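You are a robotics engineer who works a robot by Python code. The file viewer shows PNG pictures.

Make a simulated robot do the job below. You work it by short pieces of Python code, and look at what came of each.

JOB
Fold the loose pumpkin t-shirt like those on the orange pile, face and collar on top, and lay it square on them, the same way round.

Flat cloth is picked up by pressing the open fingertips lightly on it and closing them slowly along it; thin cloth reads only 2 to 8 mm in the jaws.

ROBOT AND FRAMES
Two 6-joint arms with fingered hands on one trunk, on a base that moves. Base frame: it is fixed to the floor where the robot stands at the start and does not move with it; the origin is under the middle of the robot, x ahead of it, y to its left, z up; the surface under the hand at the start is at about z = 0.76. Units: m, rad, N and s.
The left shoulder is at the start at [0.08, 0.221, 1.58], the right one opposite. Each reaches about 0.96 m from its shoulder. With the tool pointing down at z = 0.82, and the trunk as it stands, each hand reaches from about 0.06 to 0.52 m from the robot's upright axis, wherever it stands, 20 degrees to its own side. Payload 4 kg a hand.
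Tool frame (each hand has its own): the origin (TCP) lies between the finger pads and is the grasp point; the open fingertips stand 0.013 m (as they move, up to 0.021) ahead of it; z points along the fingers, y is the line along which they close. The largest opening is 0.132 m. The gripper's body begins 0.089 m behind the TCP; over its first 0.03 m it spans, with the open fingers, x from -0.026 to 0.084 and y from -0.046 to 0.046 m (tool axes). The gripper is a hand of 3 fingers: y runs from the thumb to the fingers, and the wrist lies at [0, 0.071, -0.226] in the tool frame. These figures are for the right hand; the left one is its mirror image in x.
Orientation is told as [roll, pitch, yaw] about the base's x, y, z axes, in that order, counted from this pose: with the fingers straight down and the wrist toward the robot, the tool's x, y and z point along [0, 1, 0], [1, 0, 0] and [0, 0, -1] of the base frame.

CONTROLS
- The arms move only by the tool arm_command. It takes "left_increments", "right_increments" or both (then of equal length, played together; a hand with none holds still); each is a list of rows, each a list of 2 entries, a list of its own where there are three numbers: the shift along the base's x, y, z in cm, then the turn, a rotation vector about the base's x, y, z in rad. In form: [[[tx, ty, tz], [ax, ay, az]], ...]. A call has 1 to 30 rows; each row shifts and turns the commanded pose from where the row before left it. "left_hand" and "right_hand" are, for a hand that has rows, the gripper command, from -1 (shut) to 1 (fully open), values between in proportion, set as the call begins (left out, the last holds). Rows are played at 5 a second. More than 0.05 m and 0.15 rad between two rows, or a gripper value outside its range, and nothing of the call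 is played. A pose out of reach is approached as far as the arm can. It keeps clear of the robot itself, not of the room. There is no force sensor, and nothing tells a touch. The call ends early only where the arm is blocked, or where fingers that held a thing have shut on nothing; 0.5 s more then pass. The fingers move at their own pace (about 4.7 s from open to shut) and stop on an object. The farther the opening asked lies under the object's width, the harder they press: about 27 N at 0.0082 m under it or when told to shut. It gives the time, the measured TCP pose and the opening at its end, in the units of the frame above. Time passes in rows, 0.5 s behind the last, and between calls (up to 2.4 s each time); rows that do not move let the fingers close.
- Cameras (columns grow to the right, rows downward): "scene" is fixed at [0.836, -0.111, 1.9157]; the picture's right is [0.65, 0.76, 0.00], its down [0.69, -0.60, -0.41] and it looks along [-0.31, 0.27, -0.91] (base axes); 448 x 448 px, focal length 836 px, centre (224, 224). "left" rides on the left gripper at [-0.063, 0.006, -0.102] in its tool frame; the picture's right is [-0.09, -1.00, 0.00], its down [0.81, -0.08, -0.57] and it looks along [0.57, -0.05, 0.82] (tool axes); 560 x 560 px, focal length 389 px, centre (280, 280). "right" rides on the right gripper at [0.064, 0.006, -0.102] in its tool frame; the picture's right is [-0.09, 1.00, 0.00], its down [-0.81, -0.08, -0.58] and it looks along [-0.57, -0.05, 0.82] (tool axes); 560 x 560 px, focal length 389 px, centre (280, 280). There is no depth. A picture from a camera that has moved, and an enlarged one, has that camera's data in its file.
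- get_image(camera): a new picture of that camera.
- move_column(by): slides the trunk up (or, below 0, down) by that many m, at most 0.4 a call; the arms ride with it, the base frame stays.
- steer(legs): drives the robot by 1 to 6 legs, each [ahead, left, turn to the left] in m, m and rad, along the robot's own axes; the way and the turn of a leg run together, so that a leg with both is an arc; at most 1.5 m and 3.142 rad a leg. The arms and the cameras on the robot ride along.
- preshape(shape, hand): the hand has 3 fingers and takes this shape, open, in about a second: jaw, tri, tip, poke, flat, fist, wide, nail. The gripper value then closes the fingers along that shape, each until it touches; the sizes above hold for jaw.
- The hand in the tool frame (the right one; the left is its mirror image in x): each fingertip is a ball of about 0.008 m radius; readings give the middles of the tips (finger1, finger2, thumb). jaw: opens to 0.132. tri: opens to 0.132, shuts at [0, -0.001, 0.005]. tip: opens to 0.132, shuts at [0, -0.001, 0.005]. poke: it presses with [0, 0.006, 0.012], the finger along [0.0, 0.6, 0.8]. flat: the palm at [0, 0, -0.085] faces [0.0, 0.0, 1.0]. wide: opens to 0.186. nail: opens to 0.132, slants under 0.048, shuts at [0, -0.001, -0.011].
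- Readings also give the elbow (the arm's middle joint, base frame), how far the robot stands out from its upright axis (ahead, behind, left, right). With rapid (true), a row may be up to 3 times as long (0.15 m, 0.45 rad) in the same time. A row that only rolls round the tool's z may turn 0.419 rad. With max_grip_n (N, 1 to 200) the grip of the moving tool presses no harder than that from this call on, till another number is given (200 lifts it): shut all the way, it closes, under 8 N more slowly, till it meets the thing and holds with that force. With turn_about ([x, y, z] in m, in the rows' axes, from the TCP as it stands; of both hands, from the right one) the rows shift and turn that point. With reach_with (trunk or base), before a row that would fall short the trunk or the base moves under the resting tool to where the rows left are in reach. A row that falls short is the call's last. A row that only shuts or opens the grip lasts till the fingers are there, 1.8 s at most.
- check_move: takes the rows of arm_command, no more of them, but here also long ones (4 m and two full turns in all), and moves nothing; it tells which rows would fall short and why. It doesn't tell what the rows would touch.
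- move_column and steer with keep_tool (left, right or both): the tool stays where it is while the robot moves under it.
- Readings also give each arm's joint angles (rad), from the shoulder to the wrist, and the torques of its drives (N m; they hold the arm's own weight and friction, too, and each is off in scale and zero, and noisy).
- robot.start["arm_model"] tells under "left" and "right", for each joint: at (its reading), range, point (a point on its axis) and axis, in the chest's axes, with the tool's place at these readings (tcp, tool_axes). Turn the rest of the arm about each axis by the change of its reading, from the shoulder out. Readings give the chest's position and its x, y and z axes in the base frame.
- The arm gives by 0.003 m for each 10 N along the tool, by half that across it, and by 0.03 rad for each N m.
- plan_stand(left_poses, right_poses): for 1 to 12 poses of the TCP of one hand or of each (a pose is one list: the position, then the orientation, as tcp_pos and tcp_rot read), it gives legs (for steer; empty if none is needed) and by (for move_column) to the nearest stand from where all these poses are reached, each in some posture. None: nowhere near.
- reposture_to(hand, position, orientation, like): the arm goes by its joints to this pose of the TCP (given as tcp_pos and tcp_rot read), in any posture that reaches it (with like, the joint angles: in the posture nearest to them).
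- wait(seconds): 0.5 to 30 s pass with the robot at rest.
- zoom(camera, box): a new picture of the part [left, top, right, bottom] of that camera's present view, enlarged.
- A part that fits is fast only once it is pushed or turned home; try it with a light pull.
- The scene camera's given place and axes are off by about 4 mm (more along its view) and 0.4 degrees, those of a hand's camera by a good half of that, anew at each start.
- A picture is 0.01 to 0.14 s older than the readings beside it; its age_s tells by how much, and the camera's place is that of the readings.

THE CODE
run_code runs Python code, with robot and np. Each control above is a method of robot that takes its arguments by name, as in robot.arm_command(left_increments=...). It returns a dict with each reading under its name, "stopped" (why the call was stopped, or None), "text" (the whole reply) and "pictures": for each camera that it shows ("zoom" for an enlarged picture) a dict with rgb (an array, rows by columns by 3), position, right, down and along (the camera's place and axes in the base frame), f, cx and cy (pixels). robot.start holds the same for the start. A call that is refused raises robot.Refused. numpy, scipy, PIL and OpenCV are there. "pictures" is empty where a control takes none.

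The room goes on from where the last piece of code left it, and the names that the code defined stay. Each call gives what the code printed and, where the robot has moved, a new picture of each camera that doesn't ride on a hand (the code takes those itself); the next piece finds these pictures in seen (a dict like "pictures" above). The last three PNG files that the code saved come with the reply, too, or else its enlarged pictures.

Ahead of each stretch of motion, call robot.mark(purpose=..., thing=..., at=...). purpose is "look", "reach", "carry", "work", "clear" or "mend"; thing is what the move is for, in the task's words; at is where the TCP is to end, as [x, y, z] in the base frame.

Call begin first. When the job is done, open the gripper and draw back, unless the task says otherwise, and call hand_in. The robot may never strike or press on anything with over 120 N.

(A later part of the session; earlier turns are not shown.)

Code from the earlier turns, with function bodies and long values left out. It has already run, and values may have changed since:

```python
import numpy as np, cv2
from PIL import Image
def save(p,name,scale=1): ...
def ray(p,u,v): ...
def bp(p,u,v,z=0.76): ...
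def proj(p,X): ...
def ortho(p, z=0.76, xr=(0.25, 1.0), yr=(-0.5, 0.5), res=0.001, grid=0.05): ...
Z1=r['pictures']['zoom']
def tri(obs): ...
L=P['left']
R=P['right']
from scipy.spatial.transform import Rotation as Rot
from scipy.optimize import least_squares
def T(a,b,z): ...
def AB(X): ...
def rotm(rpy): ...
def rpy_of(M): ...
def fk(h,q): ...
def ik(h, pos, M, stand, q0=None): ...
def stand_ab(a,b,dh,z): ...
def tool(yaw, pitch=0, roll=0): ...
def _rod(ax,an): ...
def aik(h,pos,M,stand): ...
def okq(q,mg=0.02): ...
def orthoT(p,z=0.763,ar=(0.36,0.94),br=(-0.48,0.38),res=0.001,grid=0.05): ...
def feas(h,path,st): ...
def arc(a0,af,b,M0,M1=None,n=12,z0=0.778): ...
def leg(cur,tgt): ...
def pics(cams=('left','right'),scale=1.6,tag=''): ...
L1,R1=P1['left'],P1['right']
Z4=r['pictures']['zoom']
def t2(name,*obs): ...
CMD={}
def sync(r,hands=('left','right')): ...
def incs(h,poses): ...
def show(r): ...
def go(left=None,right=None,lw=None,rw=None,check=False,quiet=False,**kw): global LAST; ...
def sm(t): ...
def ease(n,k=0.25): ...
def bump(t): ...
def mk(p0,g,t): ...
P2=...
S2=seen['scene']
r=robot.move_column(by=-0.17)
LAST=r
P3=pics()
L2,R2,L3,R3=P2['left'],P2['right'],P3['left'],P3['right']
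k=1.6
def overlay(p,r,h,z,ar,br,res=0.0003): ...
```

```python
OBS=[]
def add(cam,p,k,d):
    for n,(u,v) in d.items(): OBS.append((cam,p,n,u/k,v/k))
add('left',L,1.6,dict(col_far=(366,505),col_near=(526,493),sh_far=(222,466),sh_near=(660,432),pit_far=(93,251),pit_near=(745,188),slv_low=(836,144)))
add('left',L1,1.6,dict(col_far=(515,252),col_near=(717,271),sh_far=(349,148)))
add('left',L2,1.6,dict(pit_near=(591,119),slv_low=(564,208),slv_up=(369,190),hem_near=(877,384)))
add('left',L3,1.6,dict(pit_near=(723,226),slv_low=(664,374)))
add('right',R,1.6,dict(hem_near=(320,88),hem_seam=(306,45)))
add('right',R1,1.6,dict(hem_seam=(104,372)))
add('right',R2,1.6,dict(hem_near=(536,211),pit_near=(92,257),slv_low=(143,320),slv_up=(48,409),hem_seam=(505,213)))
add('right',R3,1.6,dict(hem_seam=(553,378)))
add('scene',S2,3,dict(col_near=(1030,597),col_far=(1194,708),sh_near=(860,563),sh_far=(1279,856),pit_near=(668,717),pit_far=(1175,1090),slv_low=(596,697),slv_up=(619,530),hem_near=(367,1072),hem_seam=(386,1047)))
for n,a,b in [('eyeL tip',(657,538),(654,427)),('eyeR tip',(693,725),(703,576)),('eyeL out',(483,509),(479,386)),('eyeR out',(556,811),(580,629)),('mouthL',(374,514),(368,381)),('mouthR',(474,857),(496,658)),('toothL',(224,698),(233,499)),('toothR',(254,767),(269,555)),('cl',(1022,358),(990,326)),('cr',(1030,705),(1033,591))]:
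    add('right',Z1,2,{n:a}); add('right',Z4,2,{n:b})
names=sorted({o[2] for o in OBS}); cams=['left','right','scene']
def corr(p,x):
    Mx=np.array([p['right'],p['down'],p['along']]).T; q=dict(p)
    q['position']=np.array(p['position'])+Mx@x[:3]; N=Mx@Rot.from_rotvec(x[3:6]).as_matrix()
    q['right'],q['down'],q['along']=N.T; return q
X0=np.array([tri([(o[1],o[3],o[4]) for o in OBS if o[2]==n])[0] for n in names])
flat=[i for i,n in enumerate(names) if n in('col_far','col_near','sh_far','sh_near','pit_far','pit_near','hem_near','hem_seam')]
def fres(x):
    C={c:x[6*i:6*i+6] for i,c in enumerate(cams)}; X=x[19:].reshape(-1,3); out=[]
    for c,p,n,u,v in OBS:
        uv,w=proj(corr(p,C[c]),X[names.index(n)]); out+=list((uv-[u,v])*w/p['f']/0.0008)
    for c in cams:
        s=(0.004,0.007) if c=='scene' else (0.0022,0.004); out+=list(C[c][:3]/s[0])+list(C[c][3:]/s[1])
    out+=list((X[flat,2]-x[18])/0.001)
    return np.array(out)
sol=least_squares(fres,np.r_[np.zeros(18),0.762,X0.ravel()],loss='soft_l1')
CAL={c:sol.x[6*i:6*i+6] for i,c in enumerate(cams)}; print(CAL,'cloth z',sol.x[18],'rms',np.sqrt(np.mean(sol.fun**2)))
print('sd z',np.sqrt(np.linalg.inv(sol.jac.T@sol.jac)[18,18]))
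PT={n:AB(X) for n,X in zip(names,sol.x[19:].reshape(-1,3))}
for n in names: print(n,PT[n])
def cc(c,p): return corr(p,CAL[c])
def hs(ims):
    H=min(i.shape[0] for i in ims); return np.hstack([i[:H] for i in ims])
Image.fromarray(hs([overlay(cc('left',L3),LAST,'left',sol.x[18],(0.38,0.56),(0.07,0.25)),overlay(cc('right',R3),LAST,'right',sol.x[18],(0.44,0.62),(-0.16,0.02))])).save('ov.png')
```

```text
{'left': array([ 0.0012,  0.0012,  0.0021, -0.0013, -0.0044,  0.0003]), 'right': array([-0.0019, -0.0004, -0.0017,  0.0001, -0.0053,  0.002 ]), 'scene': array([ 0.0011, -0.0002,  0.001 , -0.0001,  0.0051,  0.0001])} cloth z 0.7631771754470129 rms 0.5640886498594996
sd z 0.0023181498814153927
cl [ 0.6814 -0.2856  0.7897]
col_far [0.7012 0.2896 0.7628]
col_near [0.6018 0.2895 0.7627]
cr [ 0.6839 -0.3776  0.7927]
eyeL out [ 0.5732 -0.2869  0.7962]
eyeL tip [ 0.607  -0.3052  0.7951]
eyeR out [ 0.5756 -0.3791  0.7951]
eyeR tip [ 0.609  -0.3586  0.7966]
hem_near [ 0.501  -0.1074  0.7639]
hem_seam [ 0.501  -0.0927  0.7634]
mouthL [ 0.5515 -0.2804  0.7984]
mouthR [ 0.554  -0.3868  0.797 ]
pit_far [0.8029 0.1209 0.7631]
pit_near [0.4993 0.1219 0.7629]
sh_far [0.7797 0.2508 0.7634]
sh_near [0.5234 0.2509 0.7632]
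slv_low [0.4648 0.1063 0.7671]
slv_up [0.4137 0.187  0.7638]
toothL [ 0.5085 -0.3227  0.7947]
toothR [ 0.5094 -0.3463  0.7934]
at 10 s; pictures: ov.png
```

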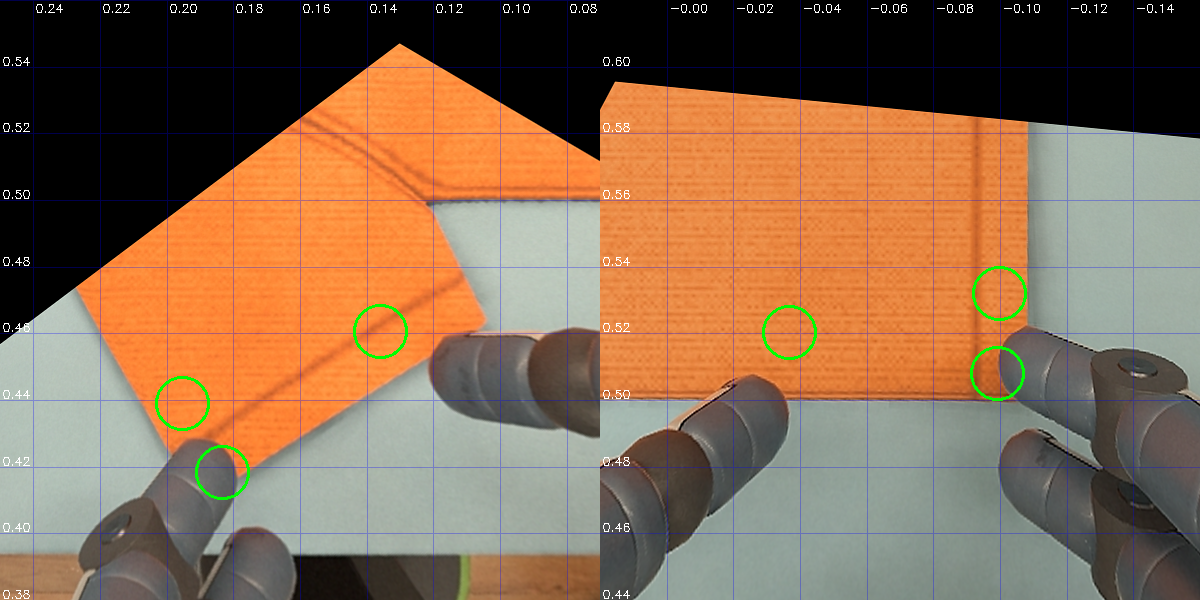

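```python
def cur(h): return AB(CMD[h][0])
def line(h,g,n,M=None,e=True):
    p0=cur(h); M0=CMD[h][1]; M=M0 if M is None else M; rv=Rot.from_matrix(M@M0.T).as_rotvec()
    s=ease(n) if e else (np.arange(n)+1)/n
    return [(T(*(p0+(np.array(g)-p0)*t)),Rot.from_rotvec(rv*t).as_matrix()@M0) for t in s]
r=go(line('left',[0.449,0.163,0.777],5,tool(122)),line('right',[0.520,-0.068,0.777],5,tool(-90)))
r=go(line('left',[0.449,0.163,0.774],2),line('right',[0.520,-0.068,0.774],2))
P4=pics()
```

```text
t 11.9 stopped None
left abz [0.4486 0.1629 0.7768] err mm [-0.4 -0.1 -0.2] rot err [ 0.003 -0.001  0.002] w 0.0445
    tips tool [[-0.0126, 0.0296, 0.0057], [0.0112, 0.0302, 0.0052], [0.0003, -0.0321, 0.0048]] tips abz [[0.4435, 0.1947, 0.7712], [0.423, 0.1825, 0.7716], [0.4654, 0.1356, 0.7719]]
    q [-0.192, -0.487, 0.0, 1.998, 0.564, -1.065, 2.157] tau [-1.2, -0.69, -0.51, 6.14, 0.35, 0.48, 0.11]
right abz [ 0.5194 -0.0679  0.7764] err mm [-0.6  0.1 -0.6] rot err [-0.002 -0.002 -0.001] w 0.0455
    tips tool [[0.0113, 0.0306, 0.005], [-0.0126, 0.0298, 0.0053], [-0.0002, -0.0325, 0.0036]] tips abz [[0.5306, -0.0985, 0.7715], [0.5067, -0.0977, 0.7711], [0.5192, -0.0354, 0.7727]]
    q [-0.143, -0.201, 0.0, 1.787, 0.689, -1.489, 1.689] tau [0.53, 4.44, -0.77, 8.38, 0.59, 0.2, 0.27]
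t 12.7 stopped None
left abz [0.4488 0.1625 0.7759] err mm [-0.2 -0.5  1.9] rot err [ 0.004 -0.     0.002] w 0.045
    tips tool [[-0.0126, 0.0296, 0.0057], [0.0112, 0.0311, 0.0054], [0.0003, -0.0321, 0.0048]] tips abz [[0.4437, 0.1943, 0.7703], [0.4228, 0.1829, 0.7706], [0.4656, 0.1352, 0.771]]
    q [-0.195, -0.483, 0.0, 1.991, 0.562, -1.061, 2.159] tau [-1.47, -2.2, -0.53, 4.59, 0.1, 0.34, 0.32]
right abz [ 0.5195 -0.068   0.7754] err mm [-0.5  0.   1.4] rot err [-0.003 -0.002 -0.001] w 0.046
    tips tool [[0.0113, 0.0306, 0.005], [-0.0126, 0.0298, 0.0053], [-0.0002, -0.0325, 0.0036]] tips abz [[0.5308, -0.0986, 0.7705], [0.5069, -0.0978, 0.7702], [0.5194, -0.0355, 0.7717]]
    q [-0.143, -0.199, 0.0, 1.782, 0.689, -1.485, 1.688] tau [0.33, 4.11, 0.24, 5.36, 0.28, 0.29, 0.09]
at 13 s; pictures: scene, left.png, right.png
```

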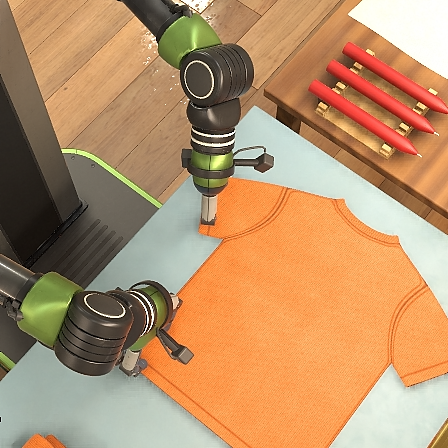

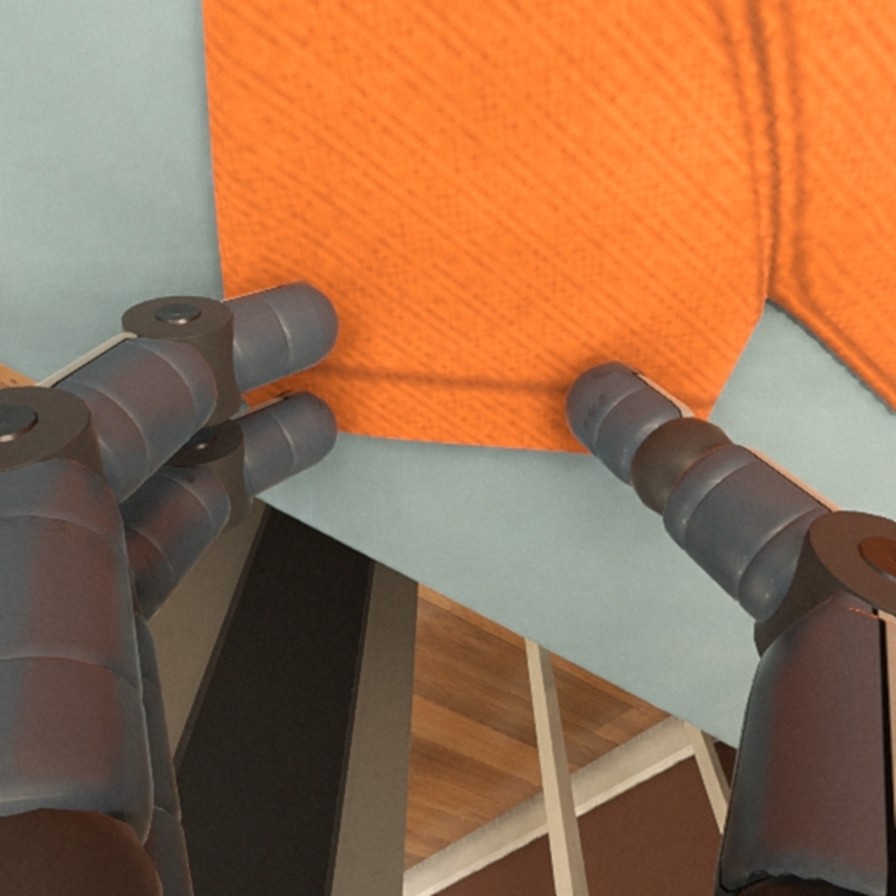

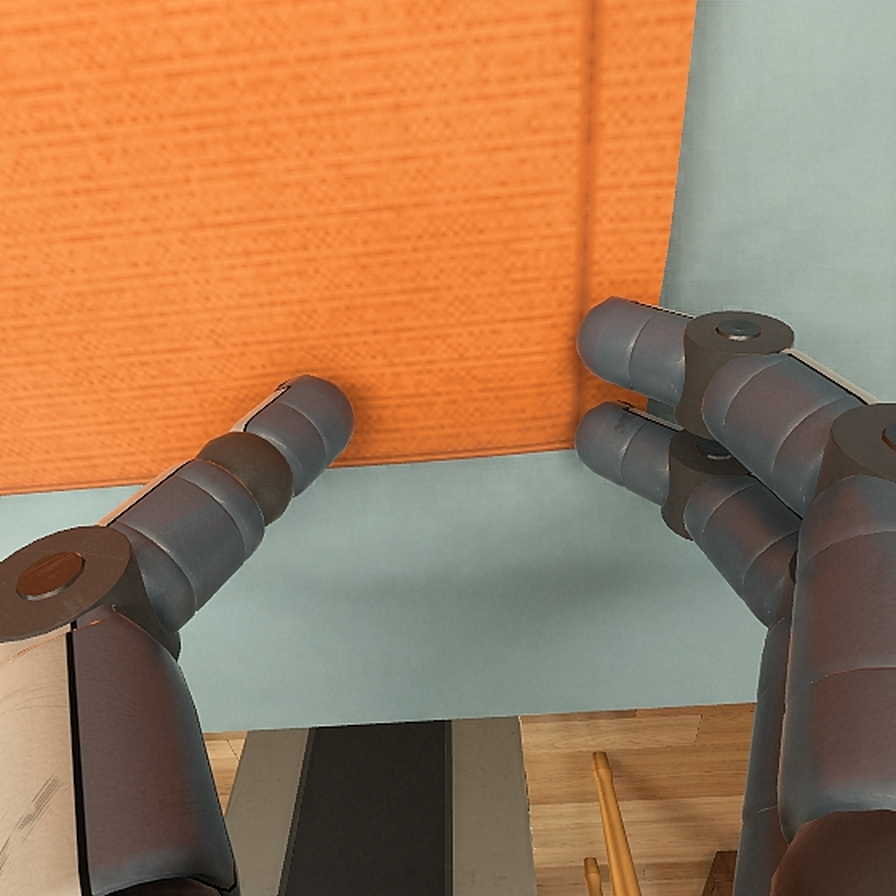

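```python
def tx(M,deg): return M@_rod([1,0,0],-np.radians(deg))   # thumb lower
robot.mark(purpose='work',thing='pinch near sleeve and hem corner of the t-shirt',at=T(0.454,0.155,0.774).tolist())
ML=tx(tool(122),0.5); MR=tx(tool(-90),1.2)
def pinch_rows(h,M,shift,n=8,extra=2,dz=0):
    p0=cur(h); d=-AB(M[:,1]); d[2]=0; d/=np.linalg.norm(d)
    out=[(T(*(p0+d*shift*min(1,(i+1)/n)+np.array([0,0,dz])*min(1,(i+1)/2))),M) for i in range(n+extra)]
    return out
r=go(pinch_rows('left',ML,0.010),pinch_rows('right',MR,0.018),lw=0,rw=0)
P5=pics()
```

```text
t 15.3 stopped None
left abz [0.4539 0.1545 0.7764] err mm [-0.4 -0.1  2.4] rot err [ 0.004 -0.002  0.004] w 0.0
    tips tool [[-0.0109, 0.0038, 0.0062], [0.0116, 0.0049, 0.0055], [0.0003, -0.0127, 0.0038]] tips abz [[0.4611, 0.1636, 0.7703], [0.4414, 0.1525, 0.7709], [0.4604, 0.1436, 0.7725]]
    q [-0.236, -0.464, 0.0, 1.983, 0.532, -1.052, 2.21] tau [-1.72, -1.84, -0.4, 4.33, 0.39, 0.19, 0.31]
right abz [ 0.5198 -0.0502  0.7769] err mm [-0.2 -0.2  2.9] rot err [ 0.003 -0.004 -0.001] w 0.0
    tips tool [[0.0118, 0.0054, 0.0058], [-0.0122, 0.0041, 0.0078], [0.0004, -0.0134, 0.0051]] tips abz [[0.5316, -0.0557, 0.7712], [0.5076, -0.0545, 0.7691], [0.5202, -0.0369, 0.7716]]
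    q [-0.211, -0.19, 0.0, 1.78, 0.667, -1.45, 1.747] tau [0.78, 1.98, 0.06, 5.12, 0.52, 0.0, 0.31]
at 16 s; pictures: scene, left.png, right.png
```

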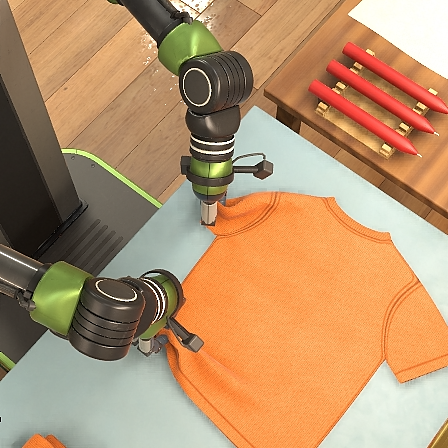

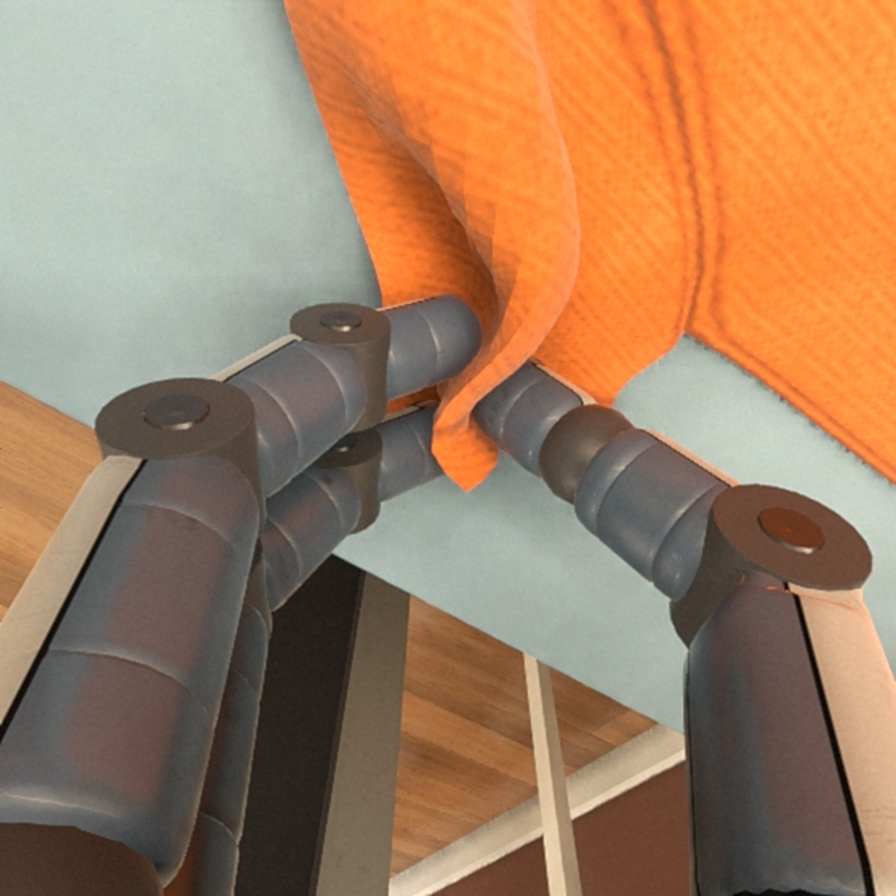

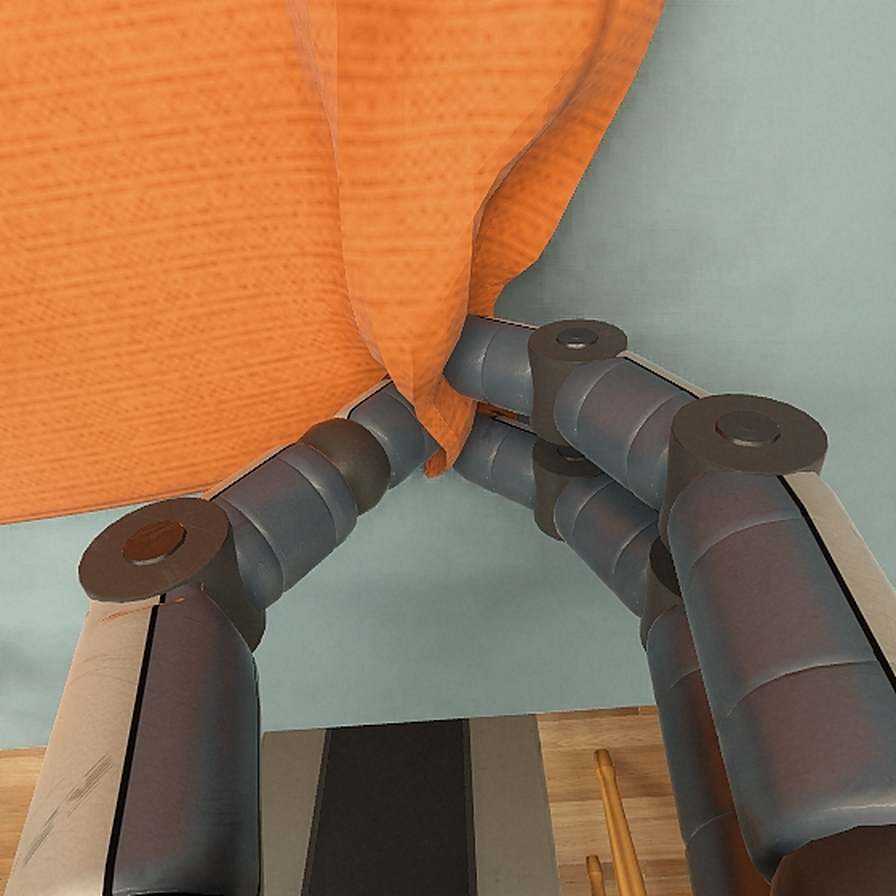

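```python
def sview(name='sv.png',z=0.763,ar=(0.37,0.92),br=(-0.25,0.36),res=0.0006,p=None,grid=0.05):
    p=p or robot.get_image(camera='scene')['pictures']['scene']
    im=orthoT(cc('scene',p),z,ar,br,res,grid); Image.fromarray(im).save(name); return p
def szoom(name,box=(110,150,448,448),z=0.763,ar=(0.37,0.92),br=(-0.25,0.36),res=0.0006,grid=0.05):
    p=robot.zoom(camera='scene',box=list(box))['pictures']['zoom']
    im=orthoT(cc('scene',p),z,ar,br,res,grid); Image.fromarray(im).save(name); return p
S5=sview(); sview('sv0.png',p=S2)
```

```text
at 16 s; pictures: sv.png, sv0.png
```

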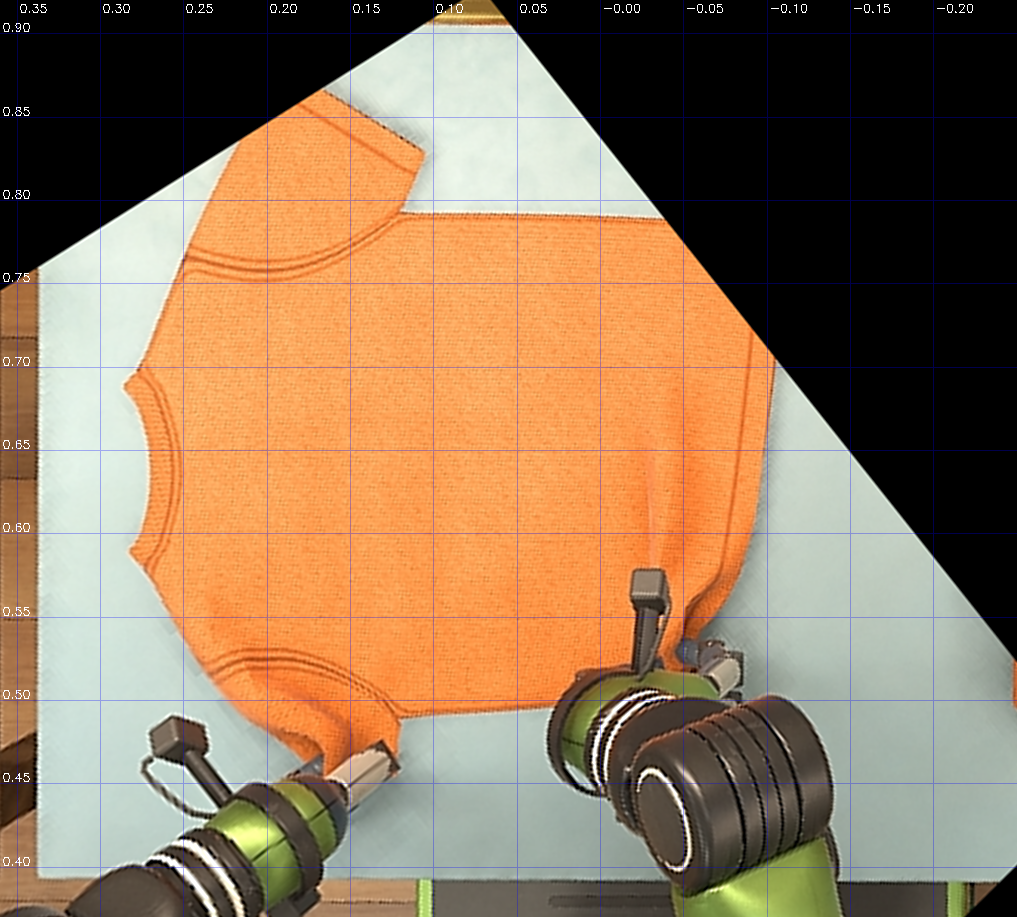

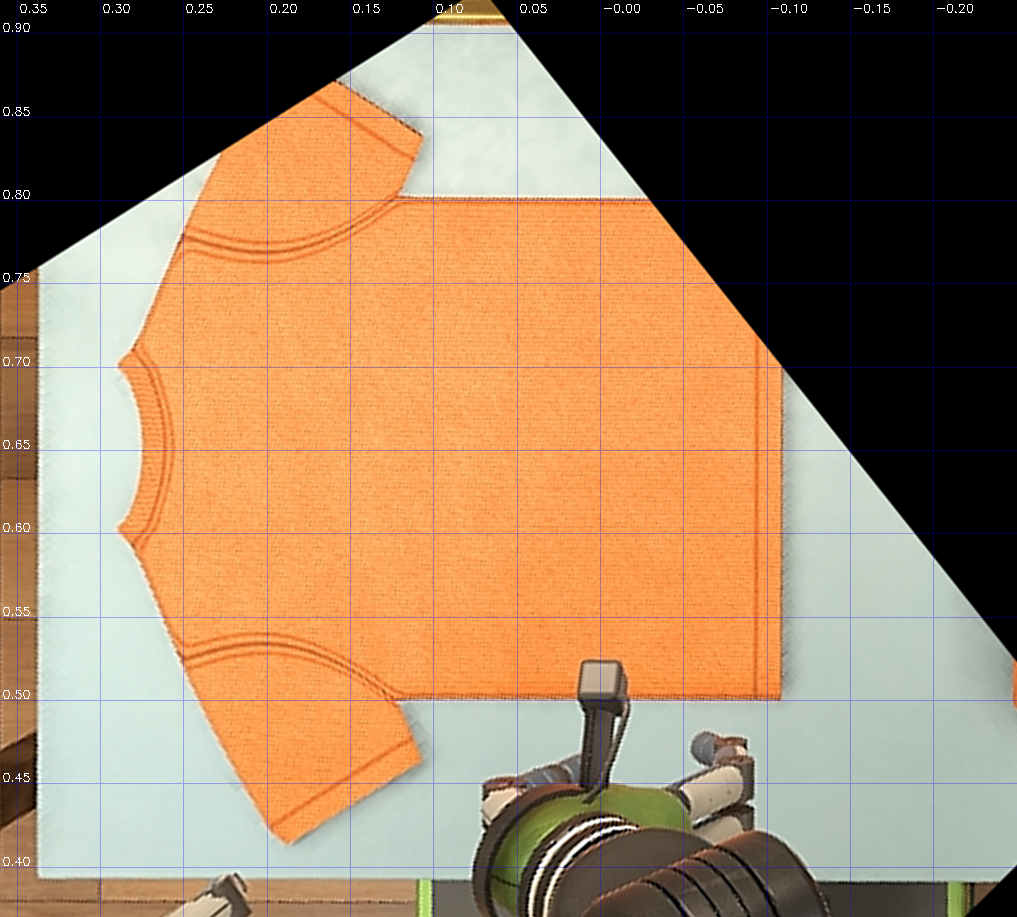

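```python
def spline(h,keys,n):
    # keys: list of (a,b,z,yaw,pitch[,roll]); first is the present pose
    from scipy.interpolate import PchipInterpolator
    K=np.array([list(k)+[0]*(6-len(k)) for k in keys],float)
    f=PchipInterpolator(np.linspace(0,1,len(K)),K)
    return [(T(*k[:3]),tool(k[3],k[4],k[5])) for k in f(ease(n,0.2))]
robot.mark(purpose='work',thing='fold the near side of the t-shirt in',at=T(0.671,0.155,0.785).tolist())
Lp=spline('left',[(0.454,0.155,0.774,122,0),(0.468,0.155,0.815,119,-7),(0.50,0.155,0.858,113,-16),(0.545,0.155,0.888,106,-25)],10)
Rp=spline('right',[(0.520,-0.050,0.774,-90,0),(0.521,-0.051,0.795,-90,-10),(0.532,-0.053,0.815,-90,-22),(0.550,-0.055,0.828,-90,-34)],10)
c=go(Lp,Rp,check=True)
if 'short' not in c['text']:
    r=go(Lp,Rp); P6=pics(); S6=sview()
```

```text
every row is in reach
left fingertips at the last pose, as now bent (base frame): [[0.512, 0.261, 0.879], [0.494, 0.251, 0.889], [0.51, 0.244, 0.884]]
right fingertips at the last pose, as now bent (base frame): [[0.558, 0.048, 0.817], [0.538, 0.044, 0.83], [0.547, 0.058, 0.825]]
t 18.6 stopped None
left abz [0.5441 0.1547 0.8876] err mm [-0.9 -0.3 -0.4] rot err [0.005 0.001 0.003] w 0.0
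    tips tool [[-0.0113, 0.0035, 0.0052], [0.0117, 0.0034, 0.0048], [0.0001, -0.01, 0.0025]] tips abz [[0.5509, 0.1613, 0.8787], [0.531, 0.1547, 0.8884], [0.5455, 0.1451, 0.8842]]
    q [-0.094, 0.075, 0.0, 1.787, 0.724, -1.897, 2.328] tau [-1.85, 13.32, -0.97, 5.85, 0.53, 0.09, 0.23]
right abz [ 0.5495 -0.0548  0.8271] err mm [-0.5  0.2 -0.9] rot err [ 0.    -0.003  0.001] w 0.0
    tips tool [[0.0121, 0.002, 0.0037], [-0.0115, 0.0024, 0.0053], [-0.0007, -0.0101, 0.0028]] tips abz [[0.5575, -0.0568, 0.8173], [0.537, -0.0572, 0.8291], [0.5474, -0.0447, 0.8252]]
    q [-0.122, 0.216, 0.0, 1.36, 0.826, -1.923, 2.07] tau [0.91, 15.31, -0.2, 7.11, 0.62, -0.17, 0.25]
at 19 s; pictures: scene, left.png, right.png, sv.png
```

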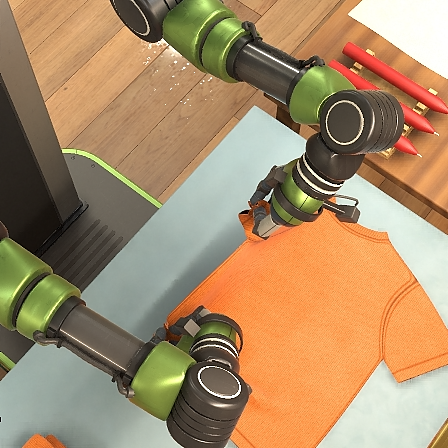

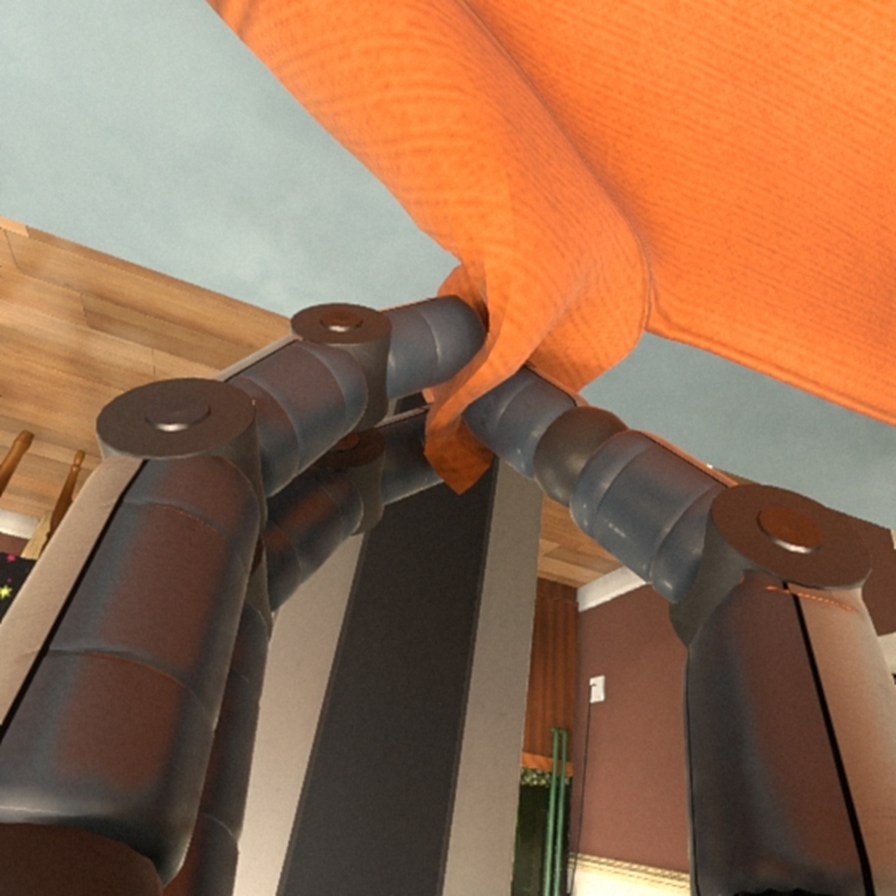

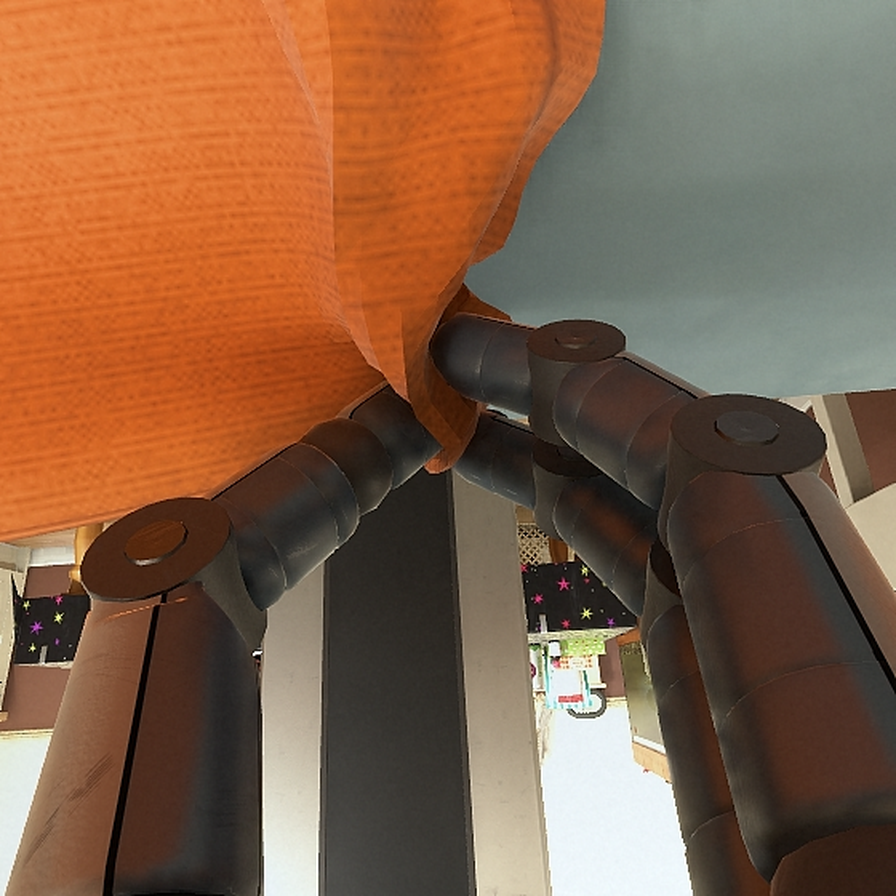

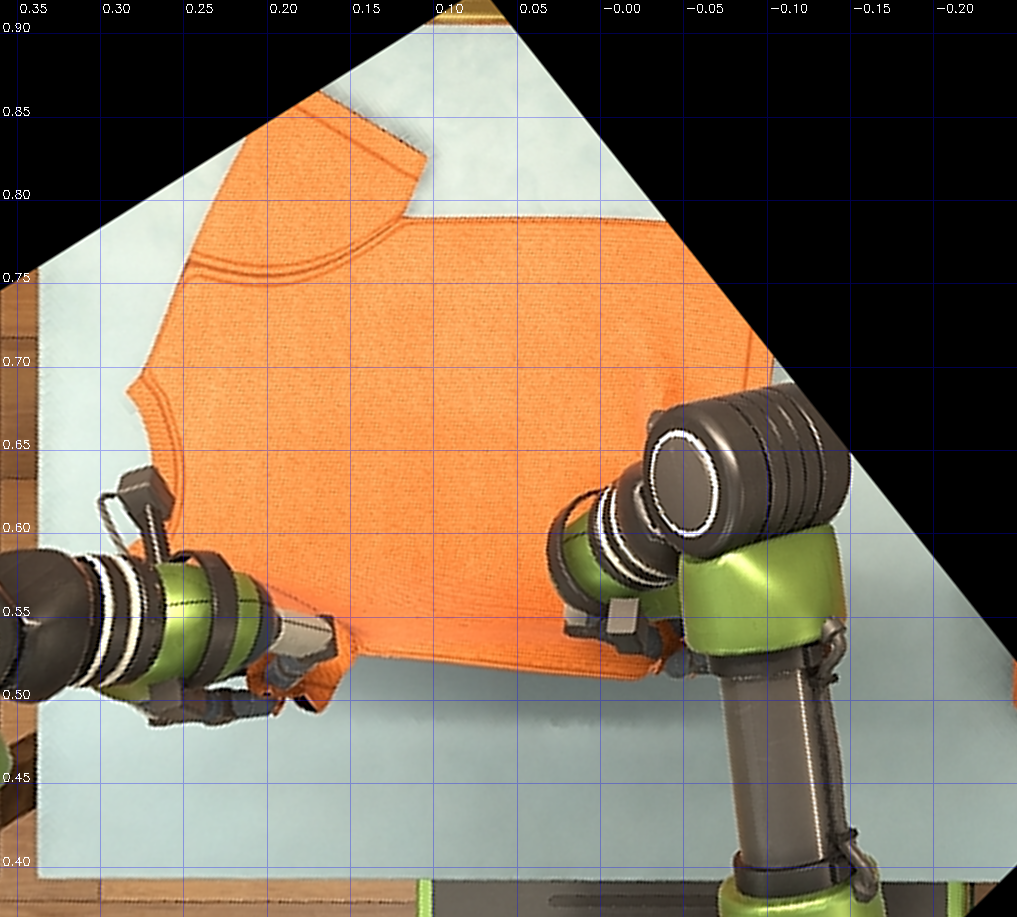

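```python
def stand(r): 
    x,y,hd=r['robot x, y, heading']; return (x,y,hd,r['chest position'][2])
ST=stand(LAST)
def q_of(h,k):
    r=aik(h,T(*k[:3]),tool(*k[3:]),ST); return None if r is None else np.round(r[0][0],2)
for k in [(0.60,0.155,0.872,98,-28),(0.64,0.155,0.835,90,-30),(0.665,0.155,0.79,85,-30),(0.665,0.155,0.79,75,-25)]: print(k,q_of('left',k))
for k in [(0.575,-0.057,0.822,-90,-38),(0.592,-0.06,0.803,-90,-42),(0.598,-0.06,0.79,-90,-42)]: print(k,q_of('right',k))
Lp=spline('left',[(0.545,0.155,0.888,106,-25),(0.595,0.155,0.876,99,-27),(0.638,0.155,0.835,92,-29)],7)
Rp=spline('right',[(0.550,-0.055,0.828,-90,-34),(0.573,-0.057,0.826,-90,-37),(0.592,-0.059,0.812,-90,-40)],7)
c=go(Lp,Rp,check=True)
if 'short' not in c['text']:
    r=go(Lp,Rp); P7=pics(); S7=sview()
```

```text
(0.6, 0.155, 0.872, 98, -28) [-0.07  0.27  0.    1.46  0.77 -1.92  2.16]
(0.64, 0.155, 0.835, 90, -30) [-0.06  0.45  0.    1.06  0.77 -1.88  1.93]
(0.665, 0.155, 0.79, 85, -30) [-0.06  0.65  0.    0.56  0.74 -1.72  1.66]
(0.665, 0.155, 0.79, 75, -25) [-0.06  0.6   0.    0.67  0.73 -1.8   1.5 ]
(0.575, -0.057, 0.822, -90, -38) [-0.11  0.34  0.    1.13  0.82 -1.92  2.04]
(0.592, -0.06, 0.803, -90, -42) [-0.1   0.48  0.    0.83  0.8  -1.86  1.96]
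(0.598, -0.06, 0.79, -90, -42) [-0.1   0.53  0.    0.69  0.79 -1.8   1.9 ]
every row is in reach
left fingertips at the last pose, as now bent (base frame): [[0.605, 0.276, 0.825], [0.585, 0.271, 0.837], [0.598, 0.261, 0.832]]
right fingertips at the last pose, as now bent (base frame): [[0.599, 0.052, 0.8], [0.581, 0.047, 0.815], [0.588, 0.062, 0.809]]
t 20.7 stopped None
left abz [0.6379 0.1548 0.8343] err mm [-0.1 -0.2 -0.7] rot err [ 0.002 -0.002  0.003] w 0.0
    tips tool [[-0.0113, 0.0035, 0.0052], [0.0132, 0.002, 0.0036], [0.0001, -0.01, 0.0025]] tips abz [[0.6451, 0.1588, 0.8244], [0.6245, 0.1563, 0.8376], [0.6369, 0.1448, 0.832]]
    q [-0.066, 0.412, 0.0, 1.133, 0.764, -1.861, 1.965] tau [-1.83, 20.52, -0.1, 5.83, 0.34, 0.1, 0.23]
right abz [ 0.5915 -0.0589  0.8109] err mm [-0.5  0.1 -1.1] rot err [ 0.002 -0.002  0.002] w 0.0
    tips tool [[0.0121, 0.002, 0.0037], [-0.0115, 0.0024, 0.0053], [-0.0007, -0.0101, 0.0028]] tips abz [[0.5984, -0.0608, 0.8003], [0.5793, -0.0613, 0.8142], [0.5891, -0.0488, 0.8092]]
    q [-0.101, 0.428, 0.0, 0.962, 0.81, -1.887, 1.99] tau [1.34, 18.7, -0.33, 7.09, 0.62, -0.4, 0.25]
at 21 s; pictures: scene, left.png, right.png, sv.png
```

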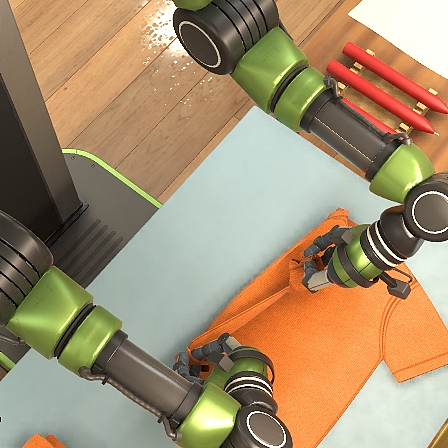

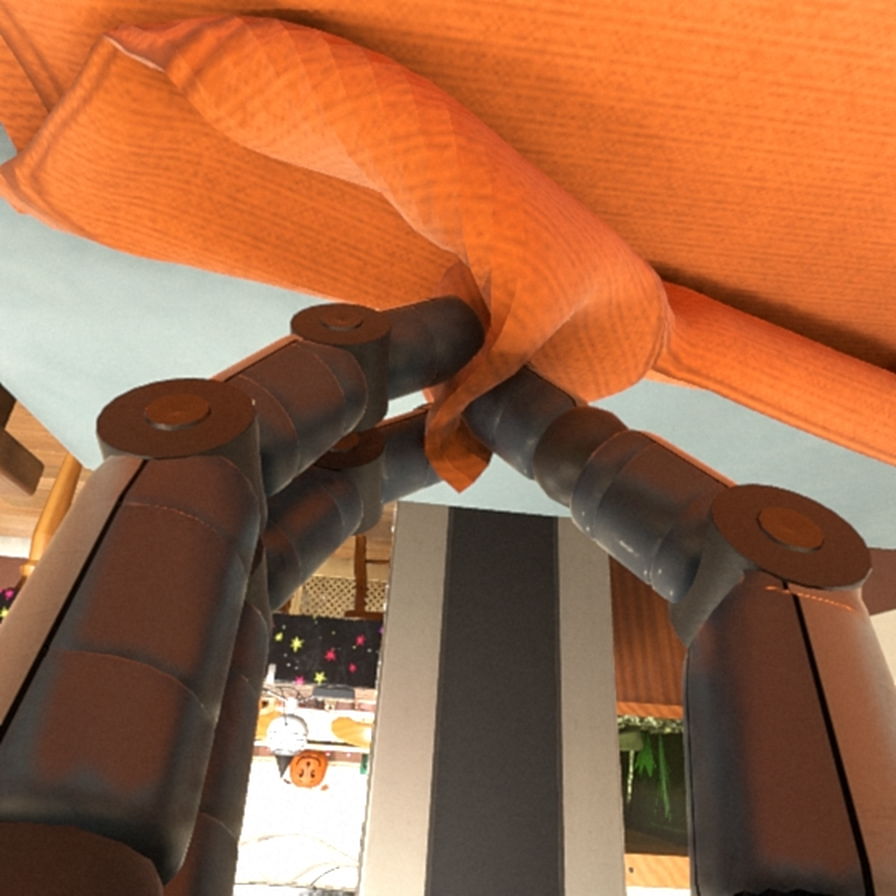

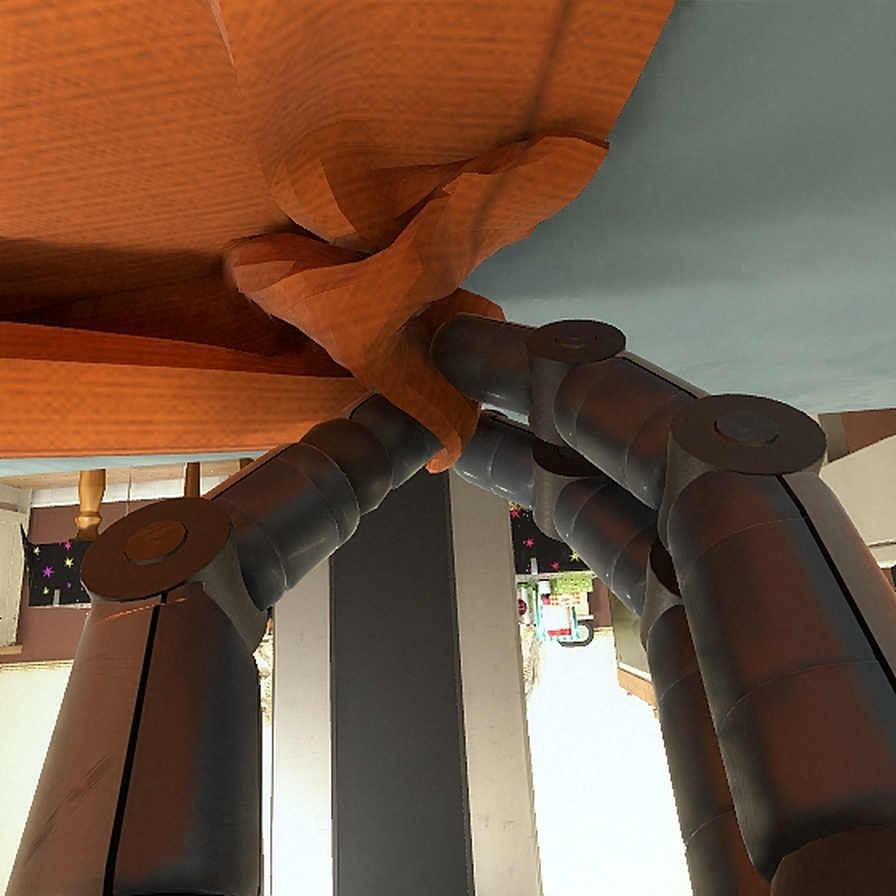

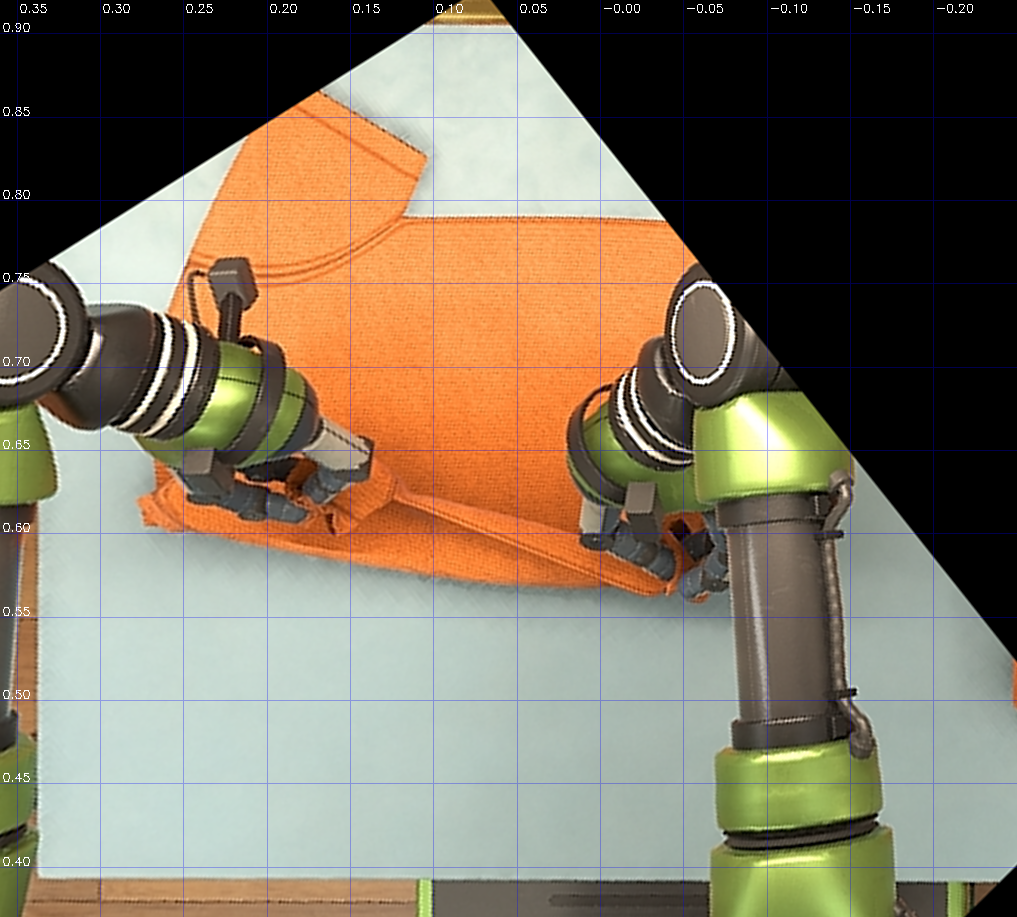

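```python
p=robot.zoom(camera='scene',box=[150,190,390,430])['pictures']['zoom']; save(p,'a.png',2.2)
p=robot.zoom(camera='scene',box=[270,195,380,305])['pictures']['zoom']; save(p,'b.png',2)
Image.fromarray(orthoT(cc('left',P7['left']),0.765,(0.5,0.75),(0.0,0.33),0.0004,0.02)).save('c.png')
```

```text
at 21 s; pictures: a.png, b.png, c.png
```

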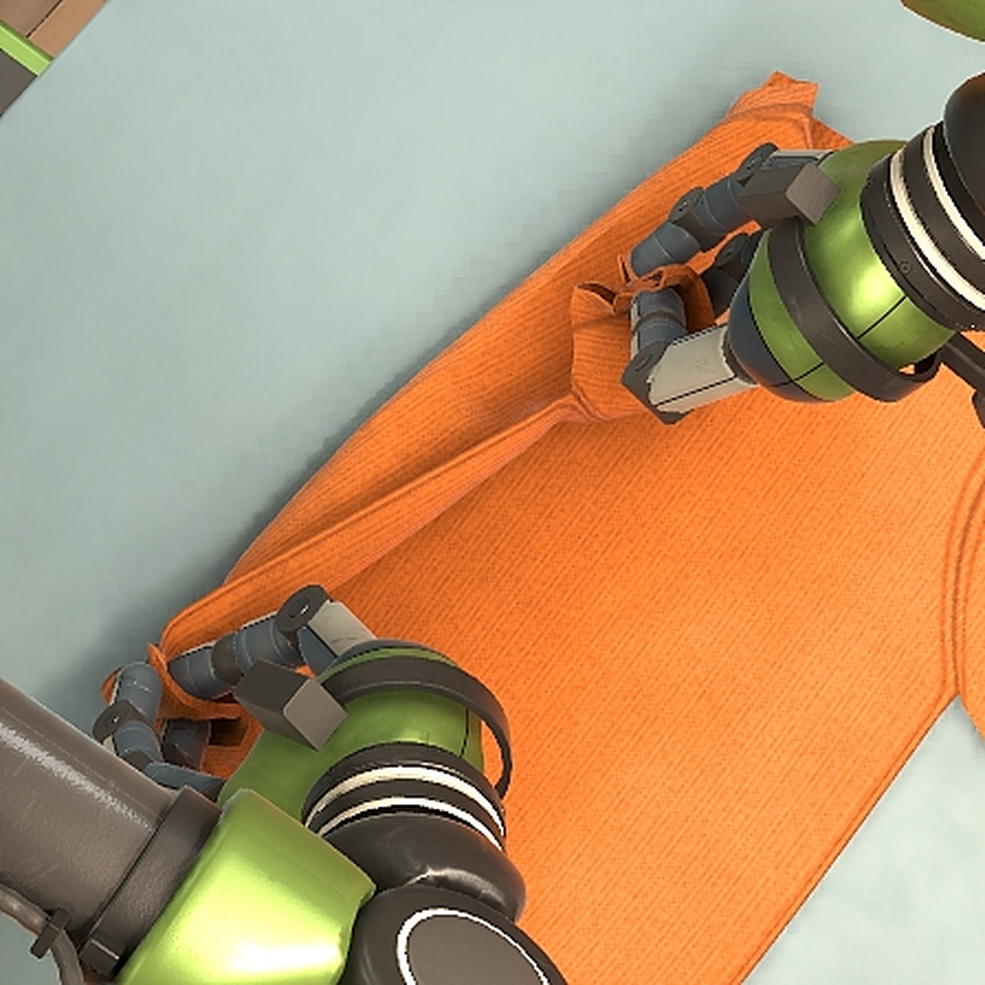

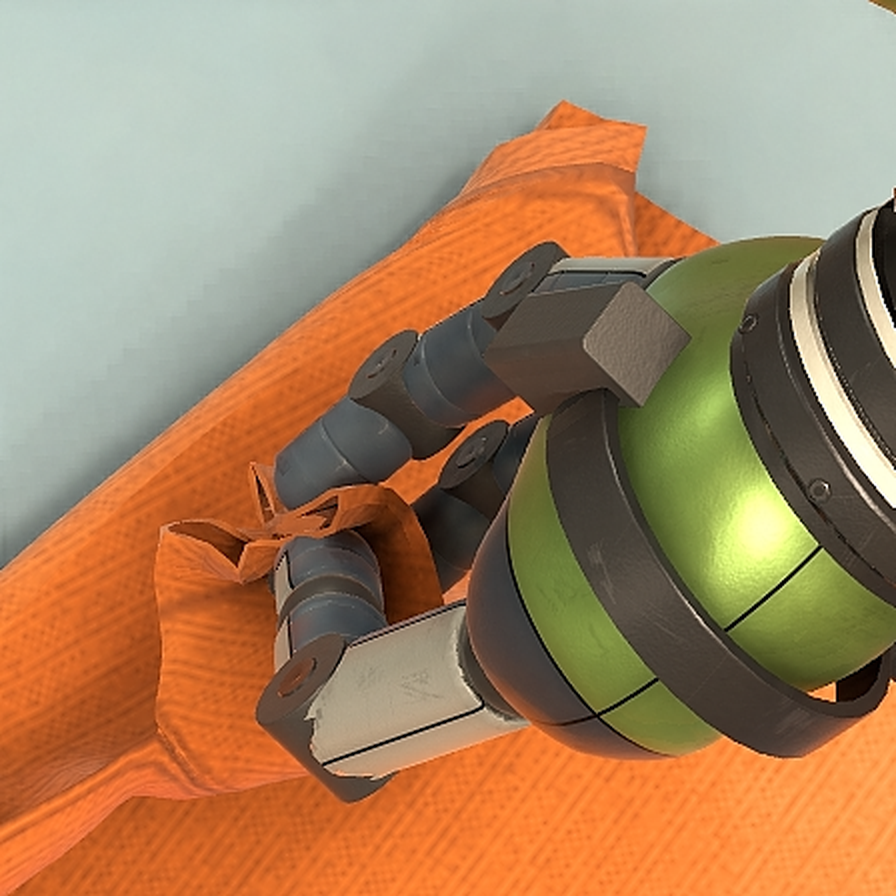

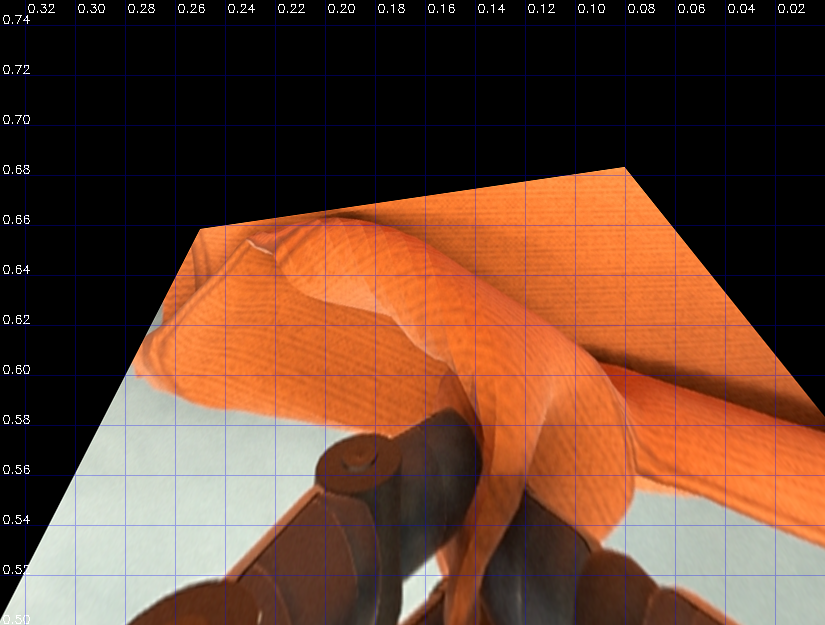

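```python
for cz in (1.41,1.37,1.33):
    ST=stand(LAST)[:3]+(cz,); print(cz)
    for k in [(0.612,0.16,0.845,115,-50),(0.612,0.16,0.845,115,-60),(0.612,0.16,0.845,115,-70),(0.612,0.16,0.845,122,-80),(0.612,0.16,0.845,100,-60)]: print(k,q_of('left',k))
    for k in [(0.58,-0.057,0.83,-90,-50),(0.58,-0.057,0.83,-90,-60),(0.58,-0.057,0.83,-105,-60),(0.58,-0.057,0.83,-115,-70)]: print(k,q_of('right',k))
ST=stand(LAST)
```

```text
1.41
(0.612, 0.16, 0.845, 115, -50) [-0.06  0.51  0.    0.91  0.68 -1.84  2.4 ]
(0.612, 0.16, 0.845, 115, -60) [-0.06  0.72  0.    0.43  0.68 -1.78  2.34]
(0.612, 0.16, 0.845, 115, -70) None
(0.612, 0.16, 0.845, 122, -80) None
(0.612, 0.16, 0.845, 100, -60) None
(0.58, -0.057, 0.83, -90, -50) [-0.1   0.52  0.    0.78  0.85 -1.95  2.06]
(0.58, -0.057, 0.83, -90, -60) None
(0.58, -0.057, 0.83, -105, -60) [-0.11  0.64  0.    0.51  0.78 -1.83  2.25]
(0.58, -0.057, 0.83, -115, -70) None
1.37
(0.612, 0.16, 0.845, 115, -50) [-0.06  0.48  0.    1.07  0.71 -1.94  2.49]
(0.612, 0.16, 0.845, 115, -60) [-0.06  0.61  0.    0.77  0.72 -1.94  2.48]
(0.612, 0.16, 0.845, 115, -70) None
(0.612, 0.16, 0.845, 122, -80) None
(0.612, 0.16, 0.845, 100, -60) [-0.05  0.69  0.    0.58  0.81 -1.99  2.24]
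(0.58, -0.057, 0.83, -90, -50) [-0.1   0.46  0.    0.99  0.9  -2.04  2.19]
(0.58, -0.057, 0.83, -90, -60) [-0.1   0.61  0.    0.63  0.91 -2.03  2.16]
(0.58, -0.057, 0.83, -105, -60) [-0.11  0.54  0.    0.82  0.83 -1.97  2.4 ]
(0.58, -0.057, 0.83, -115, -70) [-0.11  0.69  0.    0.46  0.75 -1.88  2.49]
1.33
(0.612, 0.16, 0.845, 115, -50) [-0.06  0.47  0.    1.2   0.75 -2.03  2.58]
(0.612, 0.16, 0.845, 115, -60) [-0.06  0.57  0.    0.95  0.77 -2.05  2.59]
(0.612, 0.16, 0.845, 115, -70) [-0.06  0.72  0.    0.6   0.76 -2.03  2.56]
(0.612, 0.16, 0.845, 122, -80) None
(0.612, 0.16, 0.845, 100, -60) [-0.05  0.62  0.    0.83  0.88 -2.11  2.39]
(0.58, -0.057, 0.83, -90, -50) [-0.1   0.44  0.    1.14  0.96 -2.12  2.31]
(0.58, -0.057, 0.83, -90, -60) [-0.1   0.54  0.    0.88  0.99 -2.14  2.32]
(0.58, -0.057, 0.83, -105, -60) [-0.11  0.5   0.    1.    0.88 -2.07  2.52]
(0.58, -0.057, 0.83, -115, -70) [-0.11  0.58  0.    0.78  0.81 -2.03  2.65]
at 21 s; pictures: none, as the robot has not moved
```

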